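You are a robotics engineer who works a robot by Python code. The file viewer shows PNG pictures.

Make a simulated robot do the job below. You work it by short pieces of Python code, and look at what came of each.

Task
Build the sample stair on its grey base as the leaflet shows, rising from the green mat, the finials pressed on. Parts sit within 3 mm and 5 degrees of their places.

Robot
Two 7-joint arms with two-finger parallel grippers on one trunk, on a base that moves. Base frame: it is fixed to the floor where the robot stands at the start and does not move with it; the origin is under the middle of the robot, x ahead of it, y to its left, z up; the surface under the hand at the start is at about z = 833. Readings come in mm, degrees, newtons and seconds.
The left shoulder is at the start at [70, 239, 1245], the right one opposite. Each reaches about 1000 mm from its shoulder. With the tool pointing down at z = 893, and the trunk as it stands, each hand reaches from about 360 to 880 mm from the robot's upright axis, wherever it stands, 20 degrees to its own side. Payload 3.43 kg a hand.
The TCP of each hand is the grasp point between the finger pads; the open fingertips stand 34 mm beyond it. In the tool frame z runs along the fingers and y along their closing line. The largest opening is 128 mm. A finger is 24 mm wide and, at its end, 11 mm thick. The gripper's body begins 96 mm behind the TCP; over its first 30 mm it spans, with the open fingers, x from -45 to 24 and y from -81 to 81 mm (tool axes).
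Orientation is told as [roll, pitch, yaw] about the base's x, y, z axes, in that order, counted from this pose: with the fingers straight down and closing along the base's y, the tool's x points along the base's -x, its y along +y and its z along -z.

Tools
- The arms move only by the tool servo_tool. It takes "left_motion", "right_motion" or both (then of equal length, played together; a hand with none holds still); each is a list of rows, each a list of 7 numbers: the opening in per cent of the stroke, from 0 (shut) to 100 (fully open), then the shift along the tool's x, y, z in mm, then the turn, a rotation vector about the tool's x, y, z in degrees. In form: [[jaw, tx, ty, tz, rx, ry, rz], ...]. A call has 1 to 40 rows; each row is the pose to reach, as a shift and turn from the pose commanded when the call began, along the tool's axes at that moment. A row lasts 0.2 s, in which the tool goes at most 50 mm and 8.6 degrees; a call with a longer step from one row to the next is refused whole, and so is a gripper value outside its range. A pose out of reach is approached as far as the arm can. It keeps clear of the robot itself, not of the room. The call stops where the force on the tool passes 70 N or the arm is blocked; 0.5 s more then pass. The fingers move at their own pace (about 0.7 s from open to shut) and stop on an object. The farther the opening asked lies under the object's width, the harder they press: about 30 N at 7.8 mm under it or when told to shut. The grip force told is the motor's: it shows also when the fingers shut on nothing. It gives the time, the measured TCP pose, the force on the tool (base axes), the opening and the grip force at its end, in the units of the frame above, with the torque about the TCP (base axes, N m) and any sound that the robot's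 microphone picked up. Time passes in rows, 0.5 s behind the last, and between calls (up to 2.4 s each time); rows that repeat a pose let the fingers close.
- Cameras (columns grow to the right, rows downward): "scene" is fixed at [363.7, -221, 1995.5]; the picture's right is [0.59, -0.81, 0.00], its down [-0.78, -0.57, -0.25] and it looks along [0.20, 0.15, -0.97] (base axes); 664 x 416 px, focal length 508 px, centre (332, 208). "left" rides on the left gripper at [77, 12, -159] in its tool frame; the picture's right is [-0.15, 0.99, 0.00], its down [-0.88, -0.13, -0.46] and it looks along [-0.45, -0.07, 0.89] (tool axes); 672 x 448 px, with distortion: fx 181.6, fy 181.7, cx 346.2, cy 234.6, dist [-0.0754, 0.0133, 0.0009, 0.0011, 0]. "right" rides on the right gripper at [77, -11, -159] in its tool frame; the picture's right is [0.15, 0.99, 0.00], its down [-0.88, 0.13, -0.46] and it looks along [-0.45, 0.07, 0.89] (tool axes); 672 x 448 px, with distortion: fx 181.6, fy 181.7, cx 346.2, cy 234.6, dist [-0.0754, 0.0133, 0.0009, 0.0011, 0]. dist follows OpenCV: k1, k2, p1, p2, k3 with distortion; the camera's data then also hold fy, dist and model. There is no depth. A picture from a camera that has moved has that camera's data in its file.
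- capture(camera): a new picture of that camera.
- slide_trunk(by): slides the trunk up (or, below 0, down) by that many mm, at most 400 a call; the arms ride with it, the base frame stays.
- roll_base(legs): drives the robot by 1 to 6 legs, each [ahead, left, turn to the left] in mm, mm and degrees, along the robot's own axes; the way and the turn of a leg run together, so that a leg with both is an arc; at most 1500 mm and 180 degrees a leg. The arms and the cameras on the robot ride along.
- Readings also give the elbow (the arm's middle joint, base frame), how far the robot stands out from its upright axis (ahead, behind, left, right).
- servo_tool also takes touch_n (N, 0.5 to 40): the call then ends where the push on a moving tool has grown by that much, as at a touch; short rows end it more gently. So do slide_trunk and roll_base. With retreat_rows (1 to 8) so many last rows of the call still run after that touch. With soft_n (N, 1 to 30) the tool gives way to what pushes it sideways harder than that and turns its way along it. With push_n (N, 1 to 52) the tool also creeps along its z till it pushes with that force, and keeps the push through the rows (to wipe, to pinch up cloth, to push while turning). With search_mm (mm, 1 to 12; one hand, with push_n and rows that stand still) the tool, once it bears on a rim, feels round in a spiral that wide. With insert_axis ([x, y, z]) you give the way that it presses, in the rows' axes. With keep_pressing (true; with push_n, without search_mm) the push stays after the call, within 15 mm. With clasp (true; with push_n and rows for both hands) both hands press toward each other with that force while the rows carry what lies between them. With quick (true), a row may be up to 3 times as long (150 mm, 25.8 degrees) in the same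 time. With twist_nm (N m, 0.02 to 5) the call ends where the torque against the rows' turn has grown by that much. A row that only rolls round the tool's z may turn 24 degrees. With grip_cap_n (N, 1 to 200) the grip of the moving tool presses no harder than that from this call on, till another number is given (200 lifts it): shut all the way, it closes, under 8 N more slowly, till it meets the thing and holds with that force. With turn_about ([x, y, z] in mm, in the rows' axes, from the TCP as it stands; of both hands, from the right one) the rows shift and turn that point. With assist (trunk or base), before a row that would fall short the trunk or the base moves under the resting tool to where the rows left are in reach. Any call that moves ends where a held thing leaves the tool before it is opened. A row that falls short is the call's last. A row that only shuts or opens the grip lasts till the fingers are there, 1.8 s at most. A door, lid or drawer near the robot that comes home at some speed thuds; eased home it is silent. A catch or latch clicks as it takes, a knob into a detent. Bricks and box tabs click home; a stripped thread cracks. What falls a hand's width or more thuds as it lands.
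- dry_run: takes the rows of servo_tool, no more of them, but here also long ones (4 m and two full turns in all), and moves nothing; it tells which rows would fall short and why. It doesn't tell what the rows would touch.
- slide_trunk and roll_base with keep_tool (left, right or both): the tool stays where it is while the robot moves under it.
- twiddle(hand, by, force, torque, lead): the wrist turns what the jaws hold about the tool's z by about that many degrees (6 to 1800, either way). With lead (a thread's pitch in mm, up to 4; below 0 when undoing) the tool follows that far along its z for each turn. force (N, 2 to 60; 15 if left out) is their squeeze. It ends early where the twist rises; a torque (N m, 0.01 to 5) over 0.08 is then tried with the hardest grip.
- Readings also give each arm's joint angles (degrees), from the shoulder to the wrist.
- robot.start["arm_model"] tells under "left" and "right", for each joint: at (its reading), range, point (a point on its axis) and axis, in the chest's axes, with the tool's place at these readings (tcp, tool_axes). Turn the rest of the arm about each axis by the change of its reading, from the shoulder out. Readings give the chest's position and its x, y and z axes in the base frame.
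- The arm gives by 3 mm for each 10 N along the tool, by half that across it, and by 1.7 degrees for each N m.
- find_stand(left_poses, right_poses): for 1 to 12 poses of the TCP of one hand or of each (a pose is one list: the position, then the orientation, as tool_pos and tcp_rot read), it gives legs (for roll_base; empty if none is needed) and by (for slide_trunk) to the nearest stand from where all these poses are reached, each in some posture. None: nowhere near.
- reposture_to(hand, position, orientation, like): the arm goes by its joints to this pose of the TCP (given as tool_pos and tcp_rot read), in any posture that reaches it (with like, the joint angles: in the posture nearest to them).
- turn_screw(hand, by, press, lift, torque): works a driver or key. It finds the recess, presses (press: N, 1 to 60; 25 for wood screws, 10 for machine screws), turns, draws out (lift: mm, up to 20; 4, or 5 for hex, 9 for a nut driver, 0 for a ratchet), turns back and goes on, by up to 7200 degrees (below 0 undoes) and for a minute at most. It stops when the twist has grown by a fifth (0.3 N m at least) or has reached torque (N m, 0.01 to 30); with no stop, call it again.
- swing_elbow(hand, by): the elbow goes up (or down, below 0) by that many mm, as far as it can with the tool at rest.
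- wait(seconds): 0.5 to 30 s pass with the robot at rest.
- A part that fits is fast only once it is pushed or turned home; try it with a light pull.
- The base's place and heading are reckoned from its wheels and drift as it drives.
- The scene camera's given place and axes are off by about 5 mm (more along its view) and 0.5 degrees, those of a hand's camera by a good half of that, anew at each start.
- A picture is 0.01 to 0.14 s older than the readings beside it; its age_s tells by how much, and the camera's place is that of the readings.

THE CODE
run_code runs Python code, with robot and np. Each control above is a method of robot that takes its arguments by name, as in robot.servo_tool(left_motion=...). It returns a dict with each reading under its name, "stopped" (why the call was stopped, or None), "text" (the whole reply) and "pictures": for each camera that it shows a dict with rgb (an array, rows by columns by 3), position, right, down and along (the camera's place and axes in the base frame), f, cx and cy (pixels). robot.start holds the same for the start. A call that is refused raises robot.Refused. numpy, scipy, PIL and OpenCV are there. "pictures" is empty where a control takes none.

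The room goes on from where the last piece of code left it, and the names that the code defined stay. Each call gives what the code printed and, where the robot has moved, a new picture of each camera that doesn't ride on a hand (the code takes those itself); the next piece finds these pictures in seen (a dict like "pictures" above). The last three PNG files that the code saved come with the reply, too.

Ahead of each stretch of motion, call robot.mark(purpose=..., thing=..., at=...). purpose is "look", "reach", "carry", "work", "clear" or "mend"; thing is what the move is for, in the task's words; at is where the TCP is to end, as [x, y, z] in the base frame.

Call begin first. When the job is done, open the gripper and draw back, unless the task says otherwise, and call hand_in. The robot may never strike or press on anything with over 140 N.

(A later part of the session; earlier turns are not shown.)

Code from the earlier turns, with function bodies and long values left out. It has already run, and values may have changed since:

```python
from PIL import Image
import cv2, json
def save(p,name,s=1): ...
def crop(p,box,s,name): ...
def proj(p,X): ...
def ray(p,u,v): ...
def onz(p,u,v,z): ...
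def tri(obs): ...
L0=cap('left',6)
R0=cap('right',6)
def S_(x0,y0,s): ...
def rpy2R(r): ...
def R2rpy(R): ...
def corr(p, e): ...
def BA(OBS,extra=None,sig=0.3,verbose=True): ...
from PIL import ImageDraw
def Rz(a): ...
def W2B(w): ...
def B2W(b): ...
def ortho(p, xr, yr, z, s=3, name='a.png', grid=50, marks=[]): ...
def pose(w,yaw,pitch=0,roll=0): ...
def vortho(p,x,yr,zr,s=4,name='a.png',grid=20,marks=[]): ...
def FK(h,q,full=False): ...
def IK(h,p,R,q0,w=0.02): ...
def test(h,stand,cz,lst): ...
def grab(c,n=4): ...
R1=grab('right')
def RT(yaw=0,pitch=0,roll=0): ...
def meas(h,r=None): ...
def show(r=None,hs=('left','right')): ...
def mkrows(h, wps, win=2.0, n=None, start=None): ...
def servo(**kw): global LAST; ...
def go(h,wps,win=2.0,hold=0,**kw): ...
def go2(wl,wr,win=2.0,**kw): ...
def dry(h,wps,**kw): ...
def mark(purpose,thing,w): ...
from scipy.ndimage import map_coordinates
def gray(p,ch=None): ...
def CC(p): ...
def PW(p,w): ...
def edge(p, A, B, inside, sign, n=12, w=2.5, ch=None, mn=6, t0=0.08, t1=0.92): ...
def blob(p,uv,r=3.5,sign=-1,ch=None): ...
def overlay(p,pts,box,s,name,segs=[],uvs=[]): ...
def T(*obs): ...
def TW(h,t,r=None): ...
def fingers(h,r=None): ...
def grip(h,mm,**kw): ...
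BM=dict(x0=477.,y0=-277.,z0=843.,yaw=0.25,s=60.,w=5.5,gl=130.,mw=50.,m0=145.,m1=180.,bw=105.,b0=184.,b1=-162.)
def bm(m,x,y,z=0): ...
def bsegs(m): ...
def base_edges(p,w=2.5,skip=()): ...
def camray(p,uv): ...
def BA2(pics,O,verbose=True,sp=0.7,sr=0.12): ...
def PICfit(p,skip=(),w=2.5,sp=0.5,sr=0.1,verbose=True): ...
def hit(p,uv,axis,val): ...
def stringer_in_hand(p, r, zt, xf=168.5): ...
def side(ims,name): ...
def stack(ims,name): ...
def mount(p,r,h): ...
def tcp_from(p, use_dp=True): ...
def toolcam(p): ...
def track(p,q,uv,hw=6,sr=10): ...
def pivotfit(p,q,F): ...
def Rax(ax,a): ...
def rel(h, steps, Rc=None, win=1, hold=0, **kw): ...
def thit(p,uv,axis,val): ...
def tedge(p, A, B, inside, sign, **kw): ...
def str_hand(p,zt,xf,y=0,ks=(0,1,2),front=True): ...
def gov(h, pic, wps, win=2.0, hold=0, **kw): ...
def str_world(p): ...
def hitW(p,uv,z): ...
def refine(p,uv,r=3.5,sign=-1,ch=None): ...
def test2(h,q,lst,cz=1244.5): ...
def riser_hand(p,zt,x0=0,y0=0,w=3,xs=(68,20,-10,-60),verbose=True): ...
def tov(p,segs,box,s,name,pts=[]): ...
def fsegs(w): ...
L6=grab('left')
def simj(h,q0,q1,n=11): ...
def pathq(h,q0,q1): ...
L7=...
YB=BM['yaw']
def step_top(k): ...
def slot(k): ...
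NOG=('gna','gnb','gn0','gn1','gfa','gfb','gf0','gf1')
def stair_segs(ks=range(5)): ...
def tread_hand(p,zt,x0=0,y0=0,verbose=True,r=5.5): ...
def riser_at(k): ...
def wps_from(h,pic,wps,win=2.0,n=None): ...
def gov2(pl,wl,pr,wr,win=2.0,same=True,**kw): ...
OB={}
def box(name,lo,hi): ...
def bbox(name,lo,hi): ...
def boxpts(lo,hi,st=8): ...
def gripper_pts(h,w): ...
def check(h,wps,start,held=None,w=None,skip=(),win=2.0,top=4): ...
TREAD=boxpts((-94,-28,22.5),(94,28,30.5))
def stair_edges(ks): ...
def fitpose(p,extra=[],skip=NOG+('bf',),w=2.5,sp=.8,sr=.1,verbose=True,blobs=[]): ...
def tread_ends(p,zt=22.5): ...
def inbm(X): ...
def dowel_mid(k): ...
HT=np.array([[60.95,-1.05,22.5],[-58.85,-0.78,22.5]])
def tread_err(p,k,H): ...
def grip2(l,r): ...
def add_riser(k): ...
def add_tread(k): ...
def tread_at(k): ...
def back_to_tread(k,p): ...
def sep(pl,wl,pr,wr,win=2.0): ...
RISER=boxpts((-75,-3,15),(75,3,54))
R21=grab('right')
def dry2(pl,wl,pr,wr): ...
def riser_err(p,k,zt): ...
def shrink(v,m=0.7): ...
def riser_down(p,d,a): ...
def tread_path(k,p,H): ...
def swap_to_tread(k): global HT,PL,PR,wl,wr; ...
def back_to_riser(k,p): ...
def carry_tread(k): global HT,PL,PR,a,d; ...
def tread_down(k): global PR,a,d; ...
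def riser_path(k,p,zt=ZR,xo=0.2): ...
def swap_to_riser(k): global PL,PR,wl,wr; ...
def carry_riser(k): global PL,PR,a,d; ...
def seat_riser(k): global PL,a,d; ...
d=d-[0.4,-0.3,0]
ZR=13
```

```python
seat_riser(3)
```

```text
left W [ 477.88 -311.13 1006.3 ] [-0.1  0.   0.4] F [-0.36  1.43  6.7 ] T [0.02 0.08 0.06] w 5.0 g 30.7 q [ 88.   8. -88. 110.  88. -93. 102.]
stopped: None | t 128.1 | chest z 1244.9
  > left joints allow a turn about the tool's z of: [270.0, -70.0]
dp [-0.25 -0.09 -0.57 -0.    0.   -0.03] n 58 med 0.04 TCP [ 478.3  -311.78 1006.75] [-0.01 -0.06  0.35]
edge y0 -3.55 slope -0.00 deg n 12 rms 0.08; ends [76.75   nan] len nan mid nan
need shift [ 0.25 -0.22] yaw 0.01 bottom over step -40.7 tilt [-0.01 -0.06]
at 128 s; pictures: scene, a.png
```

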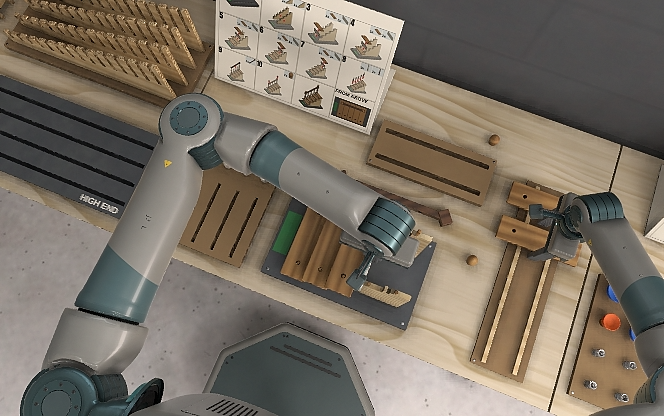

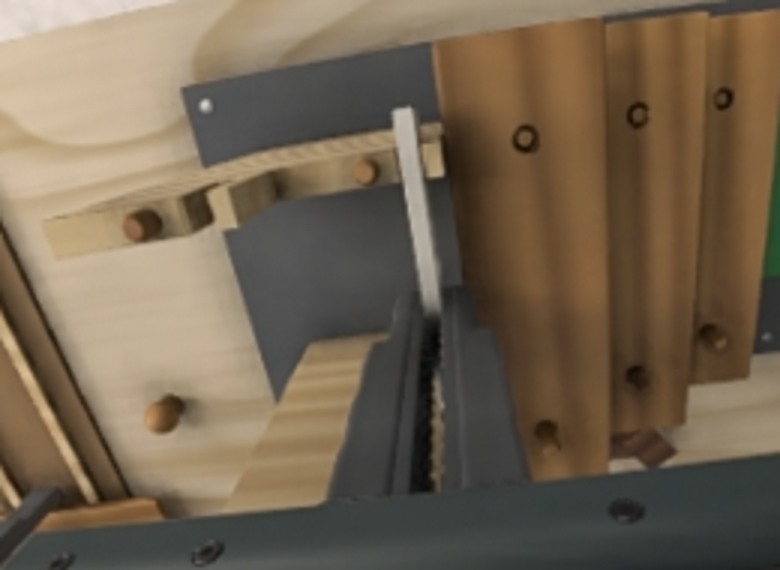

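```python
swap_to_tread(3)
```

```text
left W [ 477.97 -312.4  1006.6 ] [-0.   0.1  0.4] F [0.24 0.14 0.5 ] T [-0.02 -0.01  0.  ] w 21.9 g 0.0 q [ 88.   8. -88. 110.  88. -93. 102.]
right W [ 679.13 -653.15  868.4 ] [  0.3   0.4 -89.7] F [-0.48  0.53  0.7 ] T [-0.07 -0.06  0.01] w 56.4 g 29.6 q [  92.   48. -116.   80.  -84.   66.  -60.]
stopped: None | t 129.9 | chest z 1244.8
  > left joints allow a turn about the tool's z of: [270.0, -70.0]
  > right joints allow a turn about the tool's z of: [240.0, -110.0]
dp [ 0.15 -0.57 -0.43 -0.04  0.01  0.03] n 58 med 0.06 TCP [ 478.85 -312.61 1006.85] [0.14 0.03 0.36]
holes [59.48 -0.88 23.11] [-61.4   -1.    23.11] mid [-0.96 -0.94 23.11] dist 120.88 ang 0.05
tread end, sides [ 93.82 -29.17  26.98]
19 rows; [(5.4, 0.0, ('hand', 'tread2')), (6.8, 2.25, ('hand', 'riser3')), (8.9, 17.0, ('hand', 'riserR4')), (19.5, 19.0, ('hand', 'table')), (30.3, 0.0, ('hand', 'riser2'))]
22 rows; [(6.0, 22.0, ('held', 'str41')), (6.3, 22.0, ('held', 'str4-1')), (8.1, 0.0, ('hand', 'table')), (11.1, 0.0, ('held', 'table')), (14.3, 0.0, ('hand', 'treadR4')), (17.6, 22.0, ('held', 'dow31'))]
hand gap [207. 207. 198. 188. 194. 212. 234. 259. 272. 284. 301. 321. 335. 338. 339. 339. 345. 353. 355. 356. 356. 356.]
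22 every row is in reach
at 130 s; pictures: scene
```

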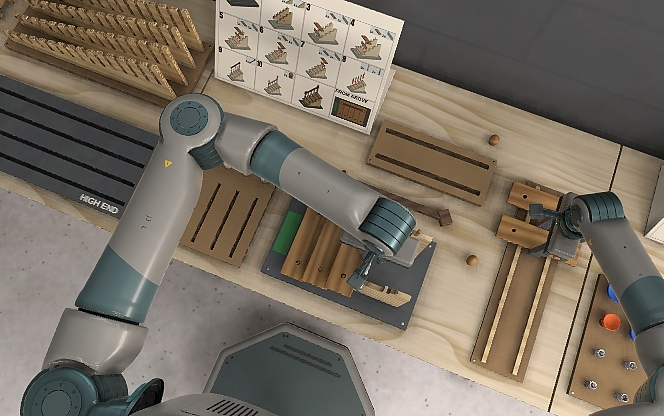

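```python
def fixH(H):
    c=toolcam(PR)['position']; s=119.9/np.linalg.norm(H[0]-H[1]); return c+(H-c)*s
HT=fixH(HT); print(HT); carry_tread(3); riser_hand(PL,ZR,w=4)
```

```text
[[ 59.62  -0.97  21.66]
 [-60.28  -1.08  21.66]]
left W [447.25 181.33 873.9 ] [-0.2  0.1  0.4] F [-0.92 -0.39  0.  ] T [ 0.01 -0.04  0.  ] w 24.0 g 0.1 q [ 70.  76. -90. 123.  75. -76.  49.]
right W [ 477.01 -325.97 1069.7 ] [-0.   0.2  0.3] F [-0.39  0.51 -1.  ] T [ 0.01 -0.01  0.  ] w 56.4 g 30.2 q [ 109.   29. -103.  124.  -77.   78.  -88.]
stopped: None | t 135.7 | chest z 1245.2
  > left joints allow a turn about the tool's z of: [220.0, -120.0]
  > right joints allow a turn about the tool's z of: [280.0, -80.0]
dp [ 0.31 -0.56  0.72  0.08 -0.01  0.04] n 50 med 0.08 TCP [ 475.66 -325.02 1067.85] [0.01 0.27 0.12]
tread end, sides [ 93.89 -29.1   26.37]
need shift [1.16 0.25] yaw 0.11 bottom over step 41.7 tilt [0.01 0.27]
edge y0 -5.07 slope 0.14 deg n 12 rms 0.09; ends [76.02   nan] len nan mid nan
at 136 s; pictures: scene, a.png
```

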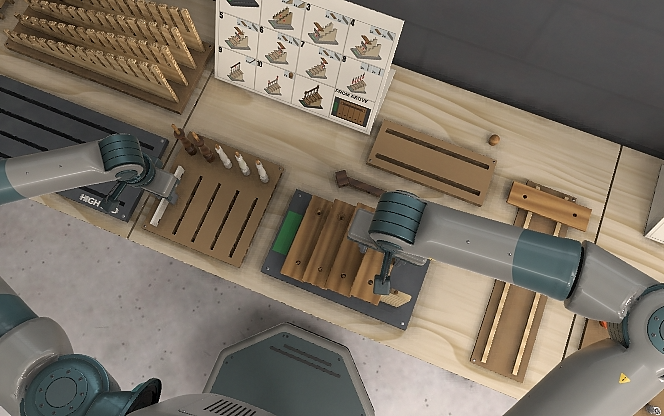

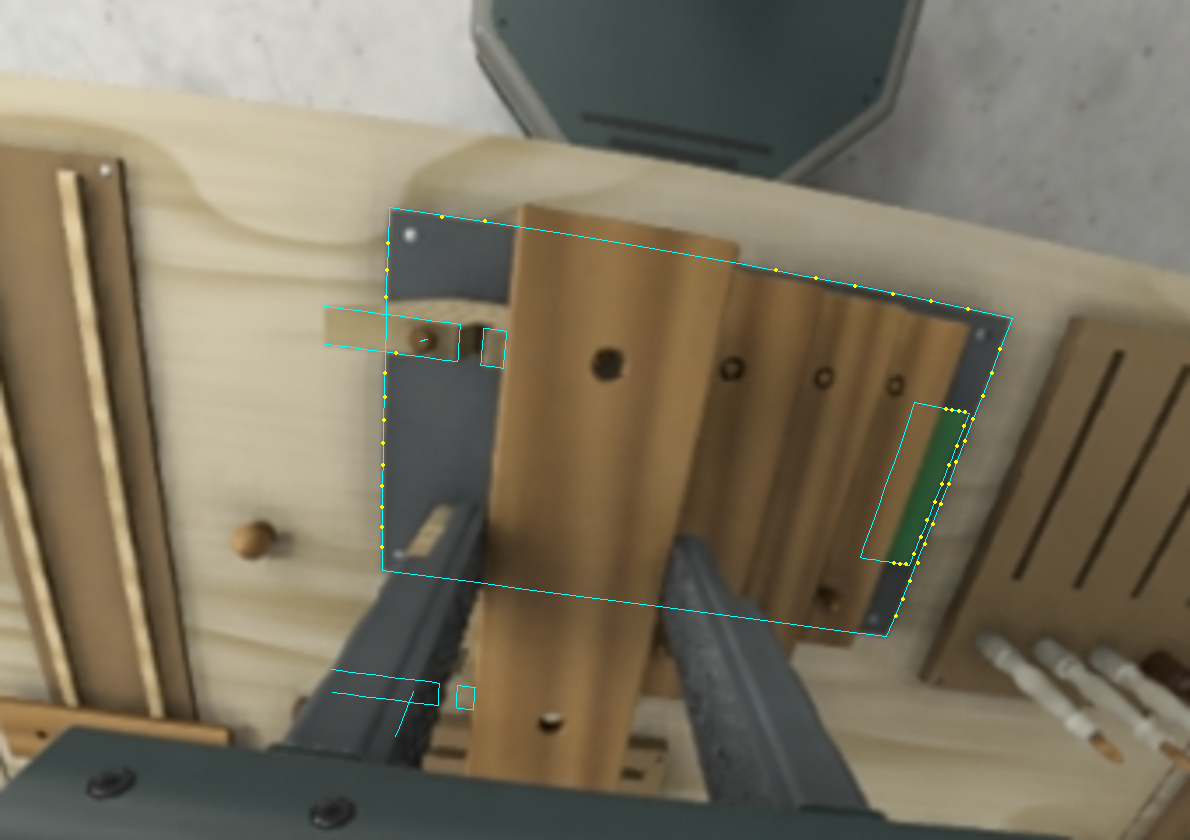

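```python
d=d+[-0.5,0.7,0]; tread_down(3)
```

```text
right W [ 476.65 -324.54 1028.8 ] [-0.3 -0.2  0.4] F [-0.61 -0.36 -0.1 ] T [-0.   -0.01  0.01] w 56.4 g 30.4 q [ 106.   28. -106.  125.  -83.   76.  -86.]
stopped: stopped in row 17 (right hand): the force on the tool changed by as much as was asked; the commanded pose now lies on the row's line, as far along as the tool got | t 139.5 | chest z 1246.6
  > right joints allow a turn about the tool's z of: [260.0, -80.0]
  > stopped in row 17 (right hand): the force on the tool changed by as much as was asked; the commanded pose now lies on the row's line, as far along as the tool got
dp [ 0.06 -0.83 -0.53  0.11 -0.01  0.03] n 49 med 0.08 TCP [ 477.04 -324.12 1027.36] [-0.2  -0.08  0.34]
tread end, sides [ 94.03 -29.1   26.61]
need shift [-0.36 -0.56] yaw -0.11 bottom over step 1.2 tilt [-0.2  -0.08]
at 140 s; pictures: scene, a.png
```

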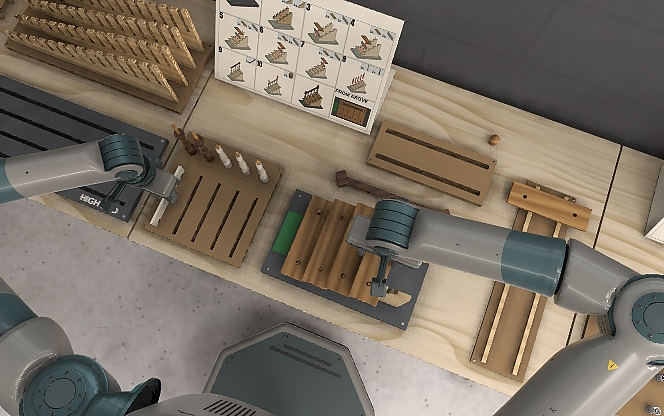

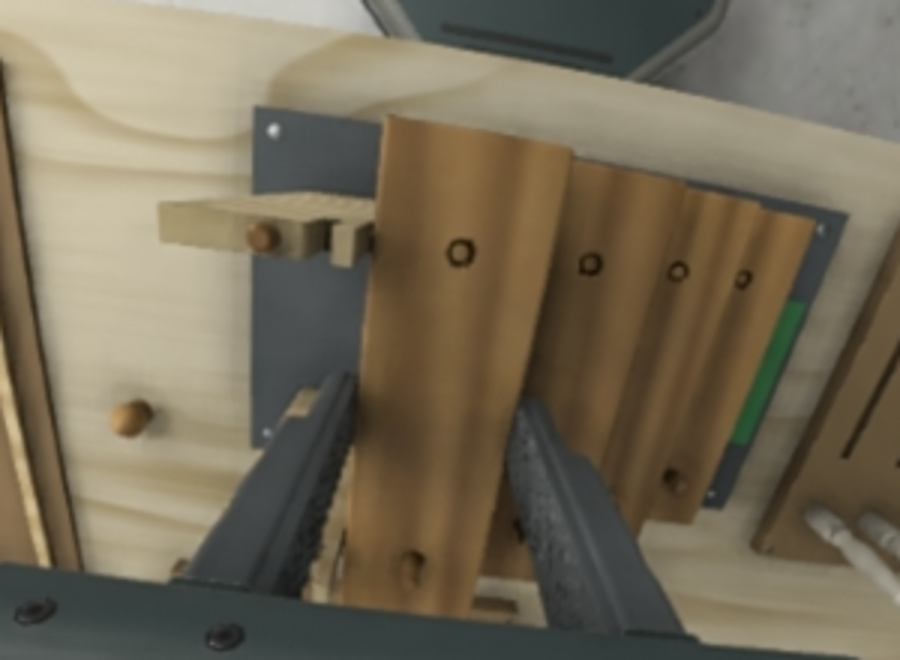

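```python
def grip2s(l,r,dl=(0,0,0),dr=(0,0,0),l1=None,r1=None):
    a=[float(x) for x in meas('left')[1].T@np.array(dl,float)]; b=[float(x) for x in meas('right')[1].T@np.array(dr,float)]
    l1=l if l1 is None else l1; r1=r if r1 is None else r1
    x=servo(left_motion=[[l1/1.28]+a+[0,0,0],[l1/1.28]+a+[0,0,0],[l/1.28]+a+[0,0,0]],right_motion=[[r1/1.28]+b+[0,0,0],[r1/1.28]+b+[0,0,0],[r/1.28]+b+[0,0,0]]); show(x)
k=4
mark('clear','tread 4',dowel_mid(3)+[0,0,72]); grip2s(0,70,dl=(0,-1.3,4),l1=16); add_tread(3); OB.pop('riserR4',None)
PL=grab('left'); PR=grab('right'); fitpose(PR,stair_edges(range(k,5))); c,ends=riser_hand(PL,ZR,xs=(68,45,40,20))
wl=riser_path(k,tcp_from(PL)[0],xo=ends[0]-75.1); wr=back_to_tread(k,tcp_from(PR)[0])
check('left',wl,tcp_from(PL),RISER,w=6,top=7,skip=('table',)); check('right',wr,tcp_from(PR),top=6); sep(PL,wl,PR,wr); dry2(PL,wl,PR,wr)
```

```text
left W [447.94 179.19 878.8 ] [-0.2  0.2  0.3] F [0.22 0.46 0.7 ] T [ 0.01 -0.03  0.02] w 4.9 g 30.5 q [ 72.  76. -92. 123.  75. -76.  50.]
right W [ 477.07 -323.72 1027.6 ] [-0.4 -0.1  0.4] F [ 0.32  0.85 -0.6 ] T [ 0.03 -0.01  0.01] w 70.6 g 0.1 q [ 106.   28. -106.  125.  -83.   76.  -86.]
stopped: None | t 141.0 | chest z 1246.7
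  > left joints allow a turn about the tool's z of: [220.0, -120.0]
  > right joints allow a turn about the tool's z of: [260.0, -80.0]
dp [ 0.13 -0.97 -0.6   0.12 -0.01  0.03] n 49 med 0.08 TCP [ 476.52 -323.97 1026.87] [-0.29 -0.03  0.34]
edge y0 -3.33 slope -0.09 deg n 12 rms 0.09; ends [75.93   nan] len nan mid nan
21 rows; [(3.5, 21.0, ('held', 'str4-1')), (3.5, 21.0, ('held', 'str41')), (6.3, 19.0, ('held', 'dow41')), (6.3, 20.0, ('held', 'dow4-1')), (25.9, 8.5, ('held', 'postR0')), (28.2, 16.0, ('held', 'dow31')), (28.8, 7.0, ('held', 'postR1'))]
21 rows; [(4.8, 1.5, ('hand', 'tread3')), (7.3, 19.75, ('hand', 'treadR4')), (8.5, 21.0, ('hand', 'table')), (19.7, 0.0, ('hand', 'riser3')), (25.2, 0.0, ('hand', 'tread2')), (37.0, 0.0, ('hand', 'riser2'))]
hand gap [344. 345. 336. 323. 318. 320. 320. 307. 287. 272. 268. 251. 233. 223. 216. 227. 238. 239. 239. 240. 240.]
21 every row is in reach
at 141 s; pictures: scene
```

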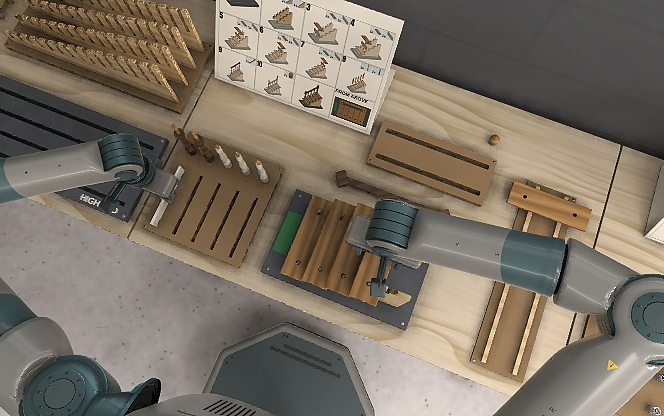

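```python
carry_riser(4)
```

```text
left W [ 478.55 -364.32 1091.7 ] [0.2 0.  0.4] F [0.27 0.24 0.4 ] T [0.01 0.01 0.02] w 4.9 g 29.9 q [ 95.   0. -82. 101.  96. -97. 102.]
right W [ 766.68 -652.82  869.1 ] [  0.2   0.2 -90.2] F [ 0.41 -0.    1.5 ] T [ 0.    0.04 -0.01] w 74.2 g 0.1 q [  87.   36. -111.   54.  -78.   70.  -74.]
stopped: None | t 146.2 | chest z 1245.8
  > left joints allow a turn about the tool's z of: [270.0, -70.0]
  > right joints allow a turn about the tool's z of: [250.0, -90.0]
dp [ 0.07  0.45 -0.28 -0.06  0.04  0.02] n 59 med 0.05 TCP [ 479.32 -365.1  1091.53] [ 0.22 -0.09  0.51]
edge y0 -3.32 slope -0.06 deg n 12 rms 0.08; ends [76.03   nan] len nan mid nan
need shift [-1.18  0.7 ] yaw -0.15 bottom over step 6.1 tilt [ 0.22 -0.09]
holes [59.37 -1.9  22.5 ] [-60.63  -0.74  22.5 ] mid [-0.63 -1.32 22.5 ] dist 120.00 ang -0.55
at 146 s; pictures: scene, a.png
```

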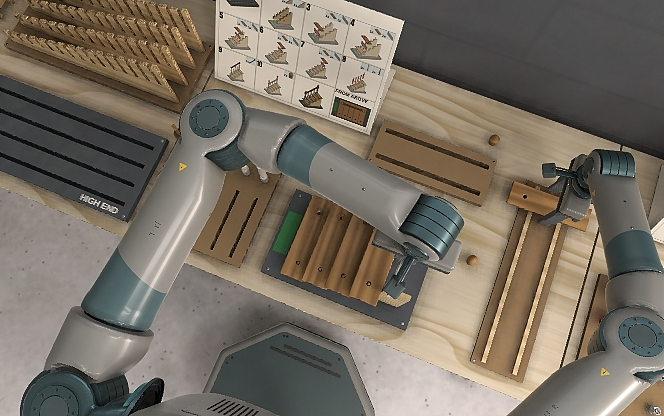

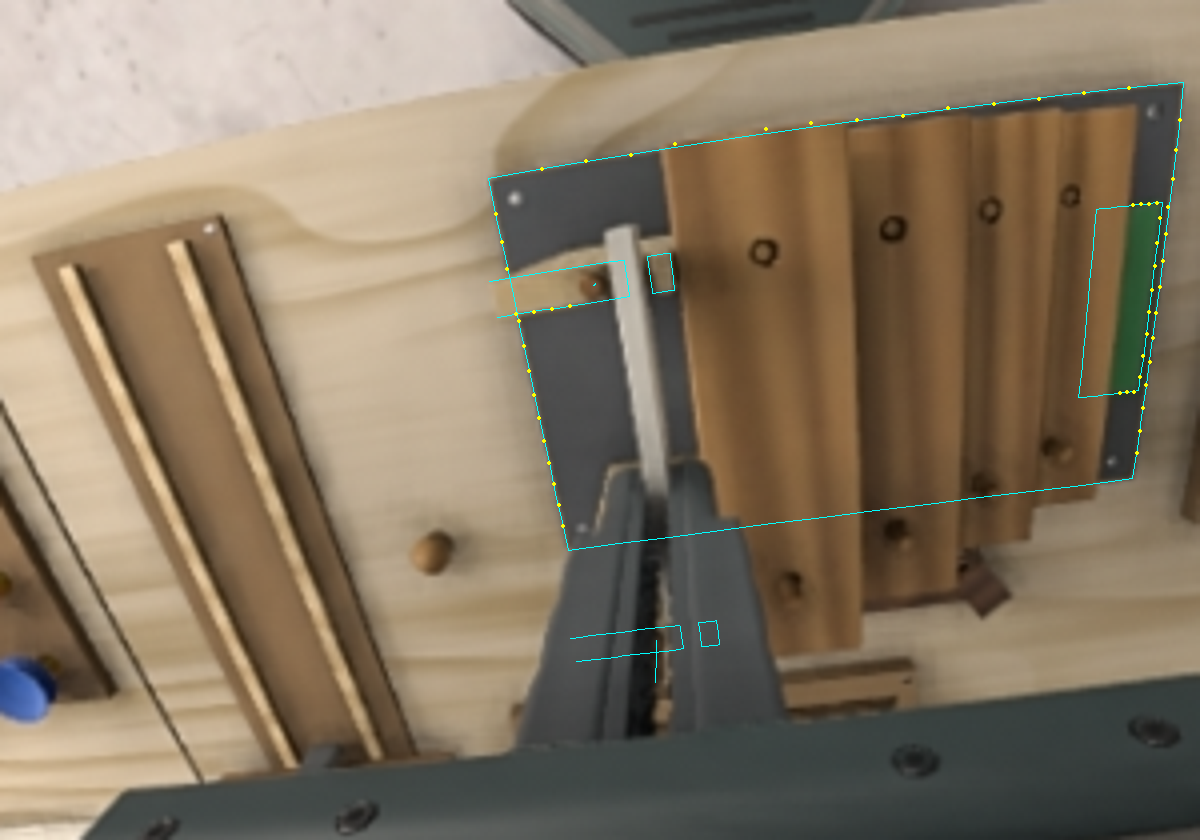

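```python
seat_riser(4)
```

```text
left W [ 478.3  -367.35 1073.7 ] [0.3 0.  0.4] F [ 0.34 -0.29  1.2 ] T [0.   0.02 0.03] w 4.9 g 30.0 q [ 94.   1. -84. 102.  95. -95. 102.]
stopped: stopped in row 10 (left hand): the force on the tool changed by as much as was asked; the commanded pose now lies on the row's line, as far along as the tool got | t 148.6 | chest z 1246.0
  > left joints allow a turn about the tool's z of: [270.0, -70.0]
  > stopped in row 10 (left hand): the force on the tool changed by as much as was asked; the commanded pose now lies on the row's line, as far along as the tool got
dp [ 0.26 -0.84  0.23  0.04  0.06 -0.07] n 58 med 0.06 TCP [ 478.25 -365.29 1073.3 ] [ 0.21 -0.1   0.43]
edge y0 -3.35 slope -0.04 deg n 12 rms 0.10; ends [76.01   nan] len nan mid nan
need shift [-0.14  0.93] yaw -0.08 bottom over step -12.2 tilt [ 0.21 -0.1 ]
at 149 s; pictures: scene, a.png
```

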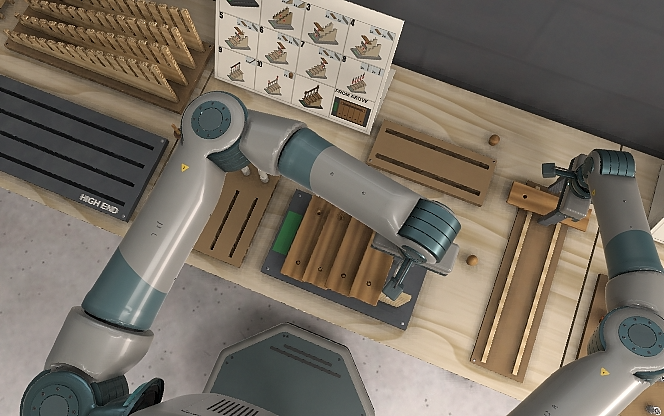

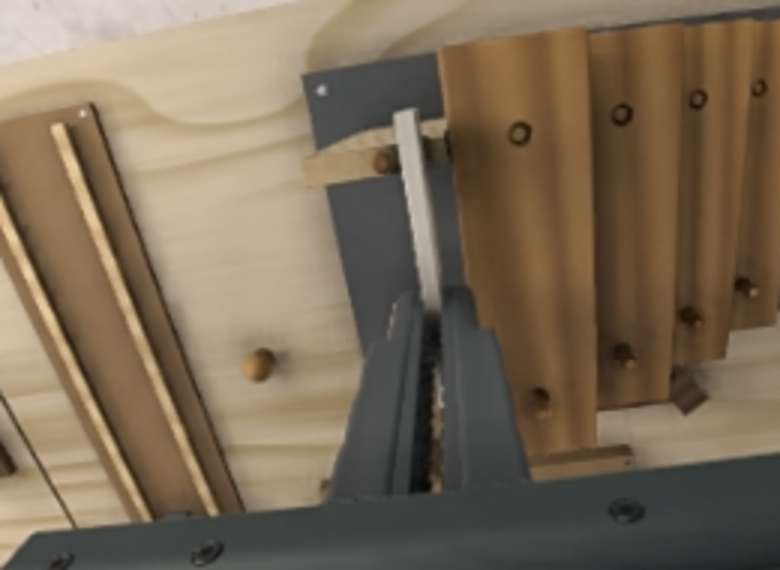

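```python
def ring(p,g,r0=4.0):
    # centre of the dark ring round a short dowel
    gr=gray(p); uv=PW(p,g); a=np.linspace(0,2*np.pi,24,endpoint=False)
    best=None
    for dx in np.arange(-3,3.01,.15):
        for dy in np.arange(-3,3.01,.15):
            q=PW(p,g+[dx,dy,0]+np.c_[r0*np.cos(a),r0*np.sin(a),0*a])-.5; v=map_coordinates(gr,[q[:,1],q[:,0]],order=1).mean()
            if best is None or v<best[0]: best=(v,dx,dy)
    return np.array(best[1:])
for k in (1,2,3): print(k,ring(PL,bm(BM,-60,106.6-52*k,step_top(k)+9)))
overlay(PL,[],(290,135,390,185),12,'a.png',segs=stair_segs([4]))
```

```text
1 [ 0.3  -0.75]
2 [0.75 0.3 ]
3 [0.3 0.6]
at 149 s; pictures: a.png
```

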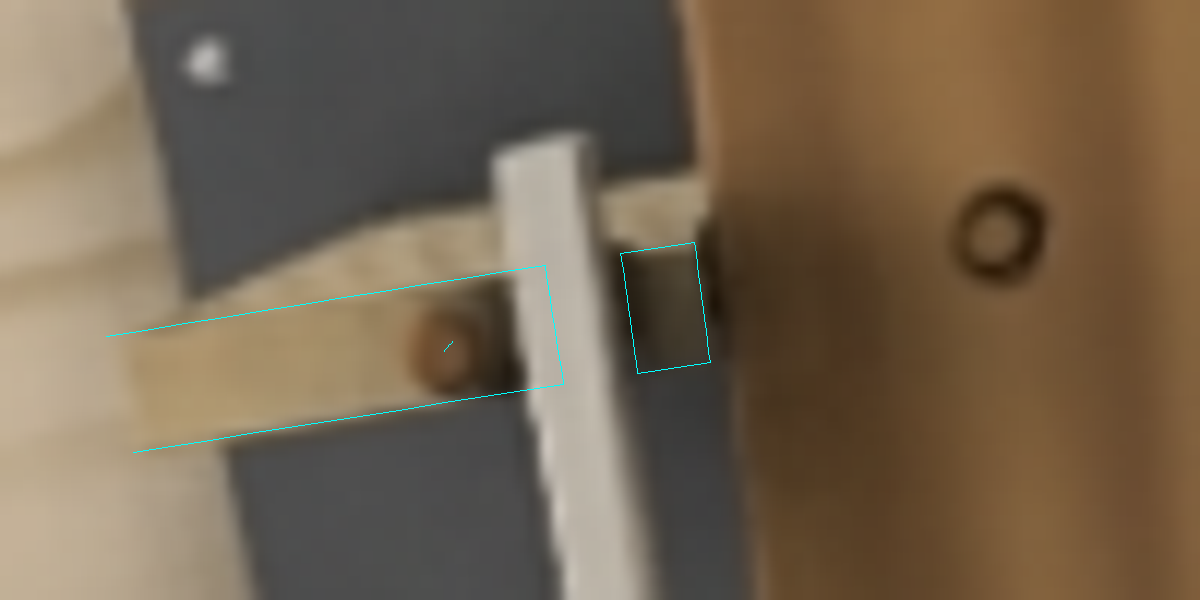

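```python
rel('left',[((0,1.6,0.3),None,0,1.2),((0,1.6,-6),None,0,2),((0,1.6,-20),None,0,5),((0,1.6,-31),None,0,3)],Rc=tcp_from(PL)[1],touch_n=8)
PL=grab('left'); fitpose(PL,stair_edges([4])); d,a=riser_err(PL,4,ZR); crop(PL,(200,110,460,300),3,'a.png')
```

```text
left W [ 478.1  -362.45 1046.6 ] [0.2 0.  0.4] F [-0.05  0.22  0.7 ] T [ 0.03 -0.02  0.02] w 4.9 g 30.2 q [ 92.   1. -86. 103.  92. -94. 102.]
stopped: stopped in row 12 (left hand): the force on the tool changed by as much as was asked; the commanded pose now lies on the row's line, as far along as the tool got | t 151.9 | chest z 1246.1
  > left joints allow a turn about the tool's z of: [270.0, -70.0]
  > stopped in row 12 (left hand): the force on the tool changed by as much as was asked; the commanded pose now lies on the row's line, as far along as the tool got
dp [ 0.37 -0.15 -0.87 -0.06  0.11  0.03] n 51 med 0.05 TCP [ 478.53 -363.56 1046.98] [ 0.31 -0.1   0.41]
edge y0 -3.55 slope 0.31 deg n 12 rms 0.07; ends [76.03   nan] len nan mid nan
need shift [-0.41 -0.98] yaw -0.05 bottom over step -38.5 tilt [ 0.31 -0.1 ]
at 152 s; pictures: scene, a.png
```

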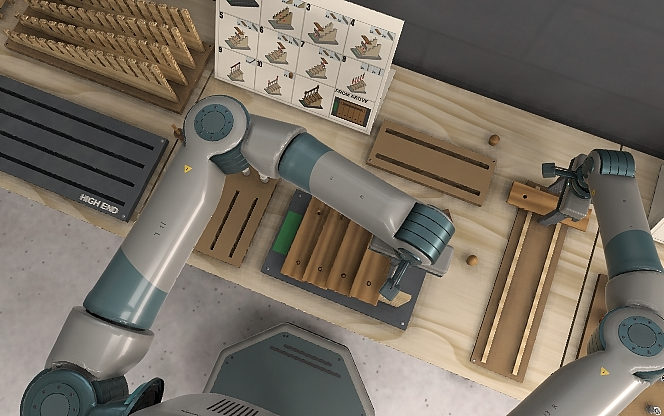

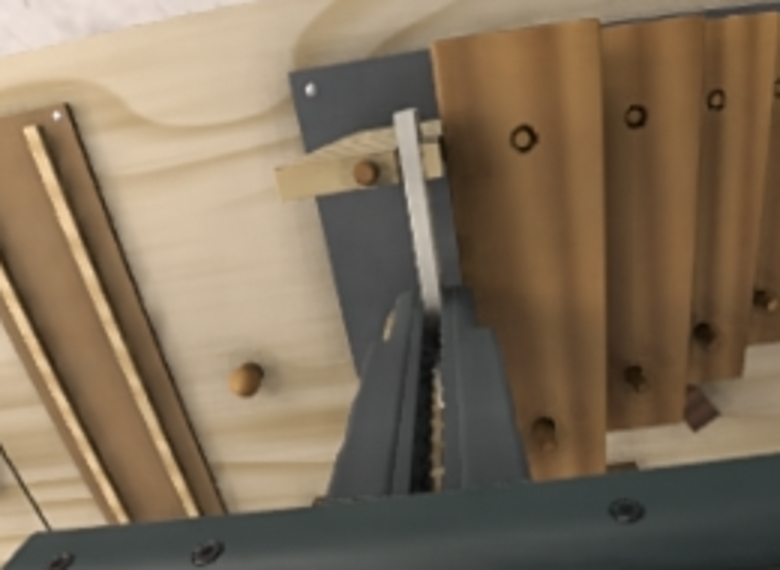

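```python
fitpose(L6,[],skip=NOG); fitpose(L7,[],skip=NOG)
stack([vortho(p,574.5,(-50,220),(820,1010),3.6,None,grid=20) for p in (R0,L6)],'a.png')
def sortho(p,y,xr,zr,s=4,grid=20):
    zs=zr[1]-(np.arange(int((zr[1]-zr[0])*s))+.5)/s; xs=xr[0]+(np.arange(int((xr[1]-xr[0])*s))+.5)/s
    G=np.stack(np.broadcast_arrays(xs[None,:],y,zs[:,None]),-1)
    uv=(proj(CC(p),W2B(G))-.5).astype(np.float32)
    im=Image.fromarray(cv2.remap(p['rgb'],uv[...,0],uv[...,1],cv2.INTER_CUBIC)); d=ImageDraw.Draw(im)
    for z in range(int(np.ceil(zr[0]/grid))*grid,int(zr[1]),grid):
        Y=(zr[1]-z)*s; d.text((2,Y-5),str(z),fill='red')
        for x in range(int(np.ceil(xr[0]/grid))*grid,int(xr[1]),grid):
            Xp=(x-xr[0])*s; d.line([(Xp-2,Y),(Xp+2,Y)],fill='cyan'); d.line([(Xp,Y-2),(Xp,Y+2)],fill='cyan')
    for x in range(int(np.ceil(xr[0]/grid))*grid,int(xr[1]),grid): d.text(((x-xr[0])*s-10,2),str(x),fill='red')
    return im
def profile(p,c,zr,hw=25,s=6,grid=10):
    # view-facing vertical cut through the axis at c=(x,y)
    cw=B2W(CC(p)['position']); v=np.array([c[0]-cw[0],c[1]-cw[1],0]); dist=np.linalg.norm(v); v/=dist; t=np.array([v[1],-v[0],0])
    zs=zr[1]-(np.arange(int((zr[1]-zr[0])*s))+.5)/s; us=-hw+(np.arange(int(2*hw*s))+.5)/s
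    G=np.array([c[0],c[1],0])+us[None,:,None]*t+zs[:,None,None]*np.array([0,0,1.])
    uv=(proj(CC(p),W2B(G))-.5).astype(np.float32)
    im=Image.fromarray(cv2.remap(p['rgb'],uv[...,0],uv[...,1],cv2.INTER_CUBIC)); d=ImageDraw.Draw(im)
    for z in range(int(np.ceil(zr[0]/grid))*grid,int(zr[1]),grid):
        Y=(zr[1]-z)*s; d.text((2,Y-5),str(z),fill='red')
        for u in (-10,0,10): Xp=(u+hw)*s; d.line([(Xp-2,Y),(Xp+2,Y)],fill='cyan'); d.line([(Xp,Y-2),(Xp,Y+2)],fill='cyan')
    return im
side([profile(R0,(574.5,132.5),(820,1010)),profile(R1,(574.5,180),(820,1010)),profile(L0,(574.5,180),(820,1010)),profile(R0,(575,-12),(820,1010)),profile(R21,(575,-12),(820,1010))],'b.png')
```

```text
dp [ 1.04  0.46 -0.44 -0.05  0.05  0.04] n 67 med 0.07 TCP [ 469.76  -32.89 1136.48] [ 0.01 -0.27  0.13]
dp [ 0.3   0.01  0.22 -0.01  0.06  0.01] n 71 med 0.03 TCP [ 478.22  180.29 1109.85] [-0.05 -0.02  0.38]
at 152 s; pictures: a.png, b.png
```

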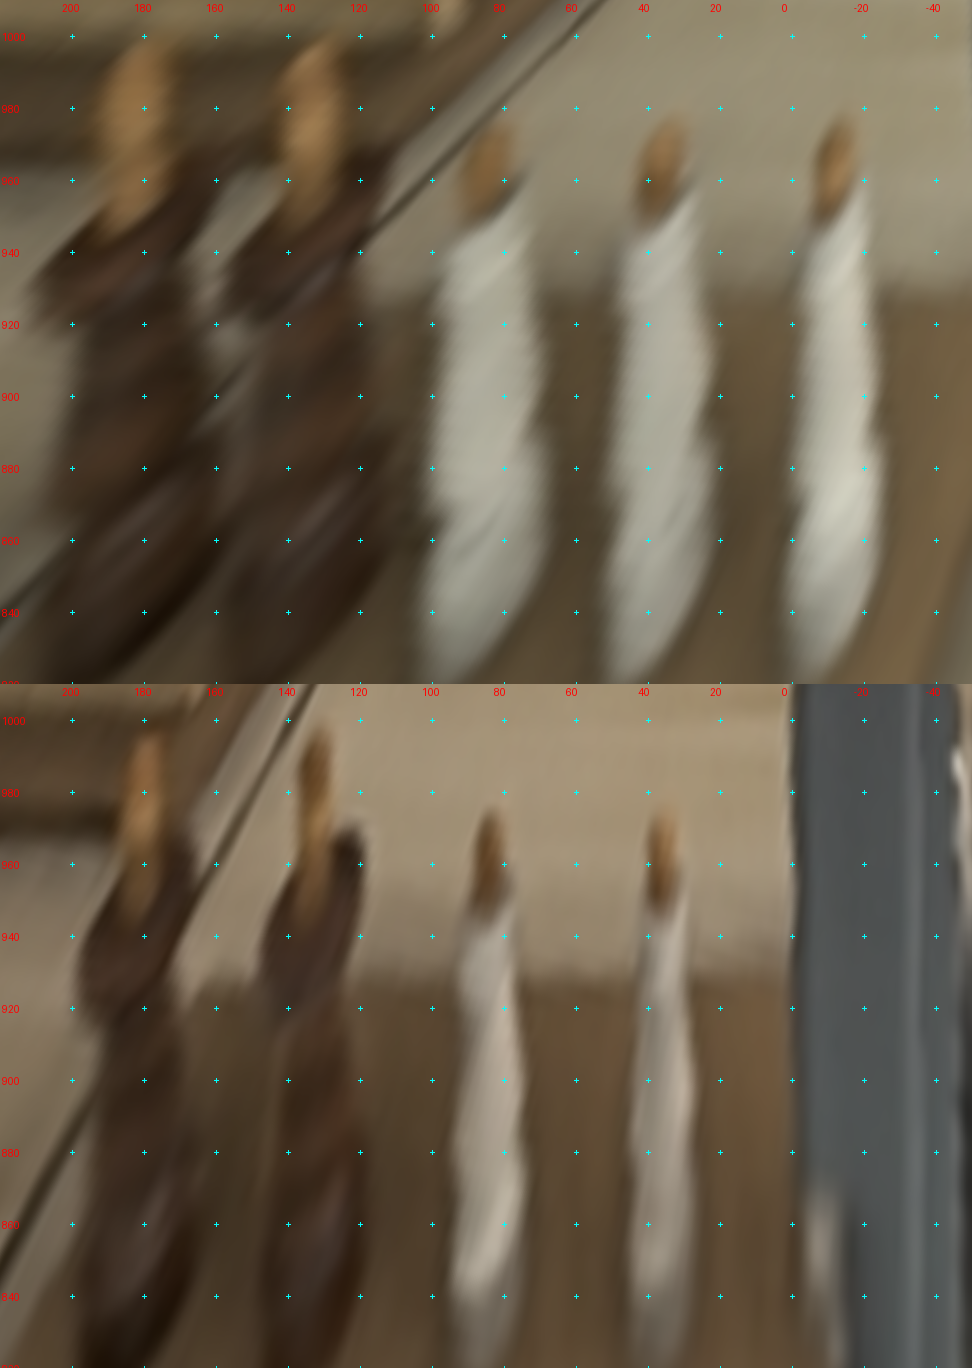

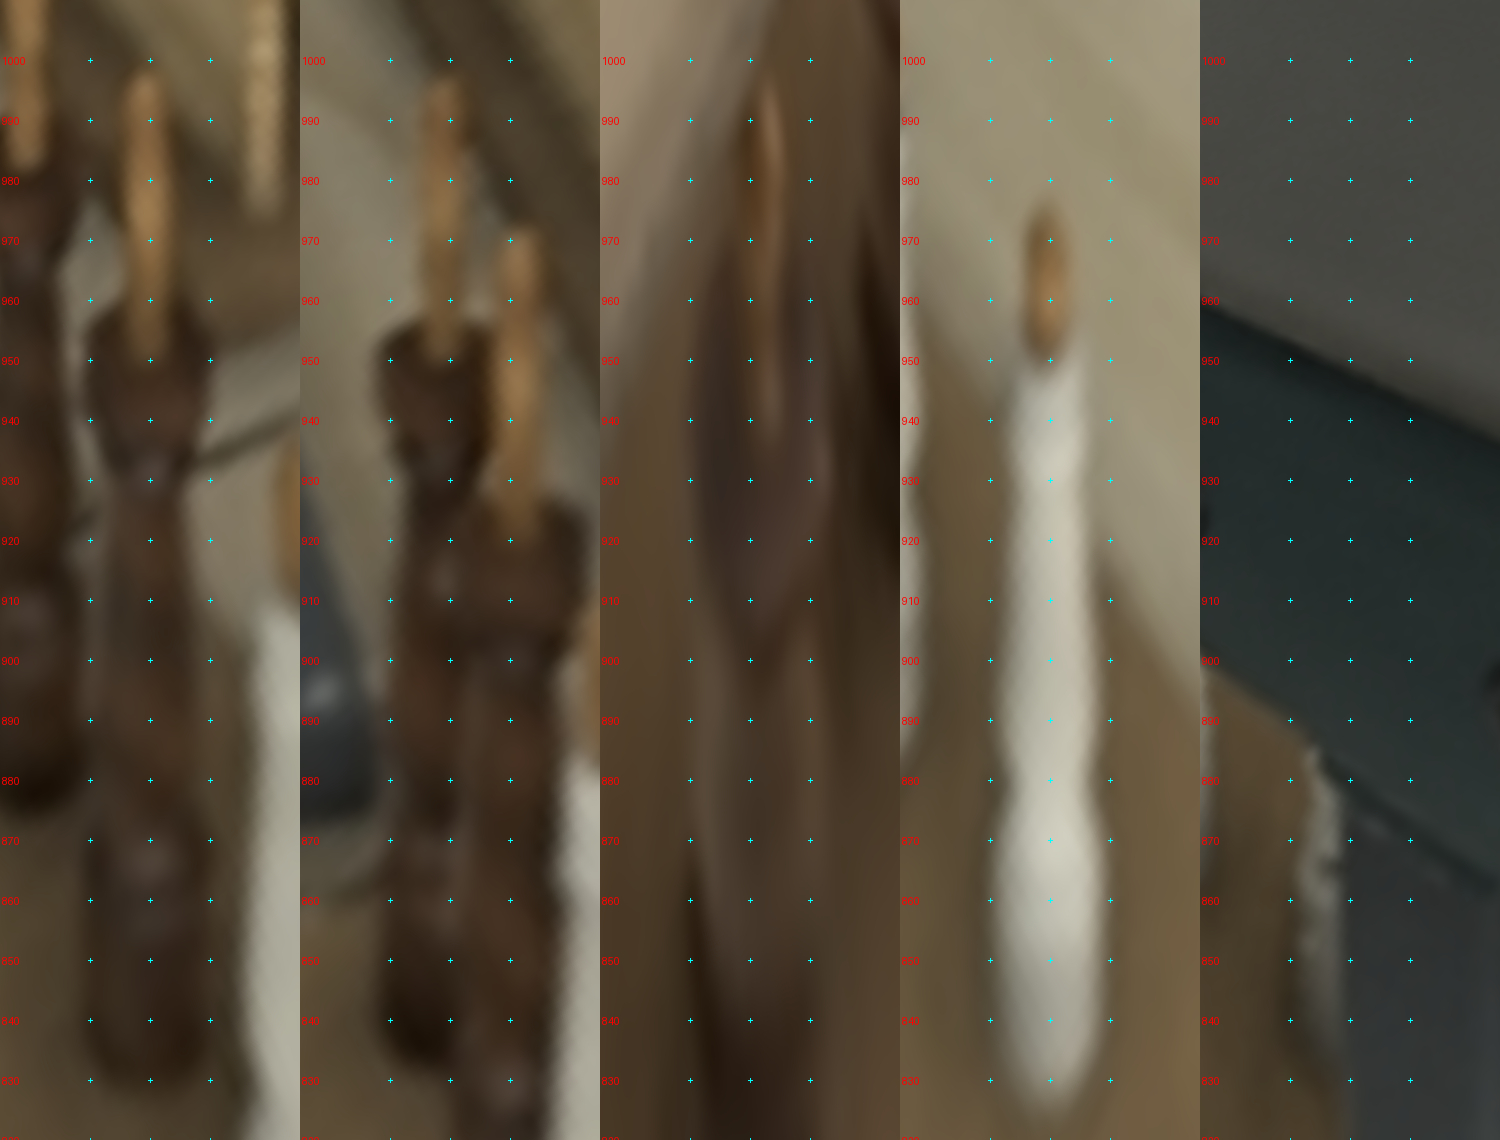

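```python
def post_at(j): return np.array([575.3,-12.0,0])+Rz(YB)@[0,48.0*j,0]
mark('clear','riser 5',slot(4)+[0,0,50]); grip2(22,0); add_riser(4); OB.pop('treadR4',None)
PL=grab('left'); PR=grab('right'); fitpose(PL,stair_edges([4])); HT=fixH(tread_hand(PR,tcp_from(PR)[0][2]-845.3)); print(HT); tread_ends(PR,HT[0,2])
for j in range(5):
    c=post_at(j); box('postR%d'%j,c+[-10.5,-10.5,830] if j>2 else c+[-8.5,-8.5,830],c+[10.5,10.5,952] if j>2 else c+[8.5,8.5,952]); box('pinR%d'%j,c+[-3.5,-3.5,950],c+[3.5,3.5,996 if j>2 else 975])
p=tcp_from(PL)[0]; g=post_at(3)
wl=[(p+[0,0,48],RT(YB),24,22),([490,-200,1095],RT(-20),30,45),(g+[-10,-15,1062],RT(-90+YB),44,45),(g+[0,0,1035],None,44,30),(g+[0,0,938],None,44,30)]
wr=tread_path(4,tcp_from(PR)[0],HT)
check('left',wl,tcp_from(PL),top=7); check('right',wr,tcp_from(PR),TREAD,w=56,top=6); sep(PL,wl,PR,wr); dry2(PL,wl,PR,wr)
```

```text
left W [ 477.98 -360.88 1045.7 ] [0.3 0.1 0.4] F [-0.1  -0.39  0.2 ] T [-0.02  0.    0.02] w 21.7 g 0.0 q [ 92.   1. -86. 103.  92. -94. 102.]
right W [ 766.85 -652.97  869.5 ] [  0.    0.6 -89.9] F [-0.78  0.2   0.  ] T [-0.04 -0.01  0.  ] w 56.2 g 30.0 q [  87.   36. -111.   53.  -78.   70.  -74.]
stopped: None | t 153.7 | chest z 1246.2
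  > left joints allow a turn about the tool's z of: [270.0, -70.0]
  > right joints allow a turn about the tool's z of: [250.0, -90.0]
dp [-0.41 -0.59  0.59 -0.04 -0.06 -0.02] n 49 med 0.06 TCP [ 478.47 -360.74 1046.56] [ 0.22 -0.    0.45]
holes [59.37 -1.64 23.12] [-61.06  -0.47  23.12] mid [-0.85 -1.06 23.12] dist 120.43 ang -0.56
[[ 59.45  -1.68  22.32]
 [-60.44  -0.52  22.32]]
tread end, sides [ 93.51 -29.32  26.22]
21 rows; [(3.7, 1.0, ('hand', 'riser4')), (7.1, 0.0, ('hand', 'tread3')), (11.5, 21.0, ('hand', 'postR3')), (16.0, 16.75, ('hand', 'pinR3')), (27.0, 19.25, ('hand', 'postR4')), (27.9, 0.0, ('hand', 'riser3')), (29.7, 19.25, ('hand', 'postR2'))]
20 rows; [(5.8, 20.0, ('held', 'dow41')), (8.3, 0.0, ('hand', 'table')), (11.2, 0.0, ('held', 'table')), (23.8, 20.0, ('held', 'dow4-1')), (31.1, 20.0, ('hand', 'riser4')), (31.8, 20.0, ('held', 'riser4'))]
hand gap [238. 238. 236. 237. 231. 238. 253. 266. 283. 306. 321. 336. 356. 381. 400. 400. 381. 369. 368. 368. 368.]
21 every row is in reach
at 154 s; pictures: scene
```

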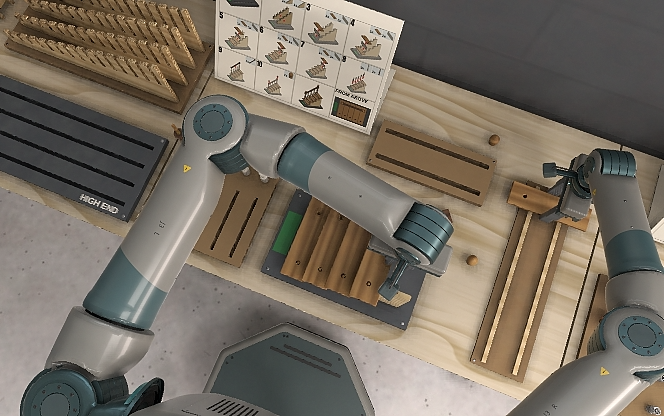

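```python
carry_tread(4); save(PL,'b.png',2)
for k in (1,2,3): print(k,ring(PR,bm(BM,-60,106.6-52*k,step_top(k)+9)))
tread_hand(PR,HT[0,2])
```

```text
left W [575.82 130.95 938.2 ] [  0.2  -0.1 -90.1] F [-0.56 -0.17 -0.5 ] T [ 0.01 -0.    0.01] w 43.6 g 0.1 q [ 75.  60. -80. 107.  82. -89. -44.]
right W [ 477.28 -375.04 1094.6 ] [-0.1  0.1  0. ] F [ 0.73  0.85 -0.6 ] T [-0.02  0.   -0.01] w 56.2 g 29.7 q [ 111.   36. -100.  126.  -75.   82.  -93.]
stopped: None | t 159.2 | chest z 1243.9
  > left joints allow a turn about the tool's z of: [120.0, -210.0]
  > right joints allow a turn about the tool's z of: [290.0, -80.0]
dp [ 1.02 -0.72  1.09  0.08  0.06 -0.01] n 46 med 0.09 TCP [ 478.05 -374.57 1094.14] [-0.15  0.02 -0.16]
tread end, sides [ 93.8  -29.4   26.08]
need shift [-1.17 -2.12] yaw 0.39 bottom over step 29.4 tilt [-0.15  0.02]
1 [-0.  -0.9]
2 [0.75 0.3 ]
3 [0.3  0.75]
holes [60.15 -2.02 22.32] [-60.79  -0.9   22.32] mid [-0.32 -1.46 22.32] dist 120.94 ang -0.53
at 159 s; pictures: scene, a.png, b.png
```

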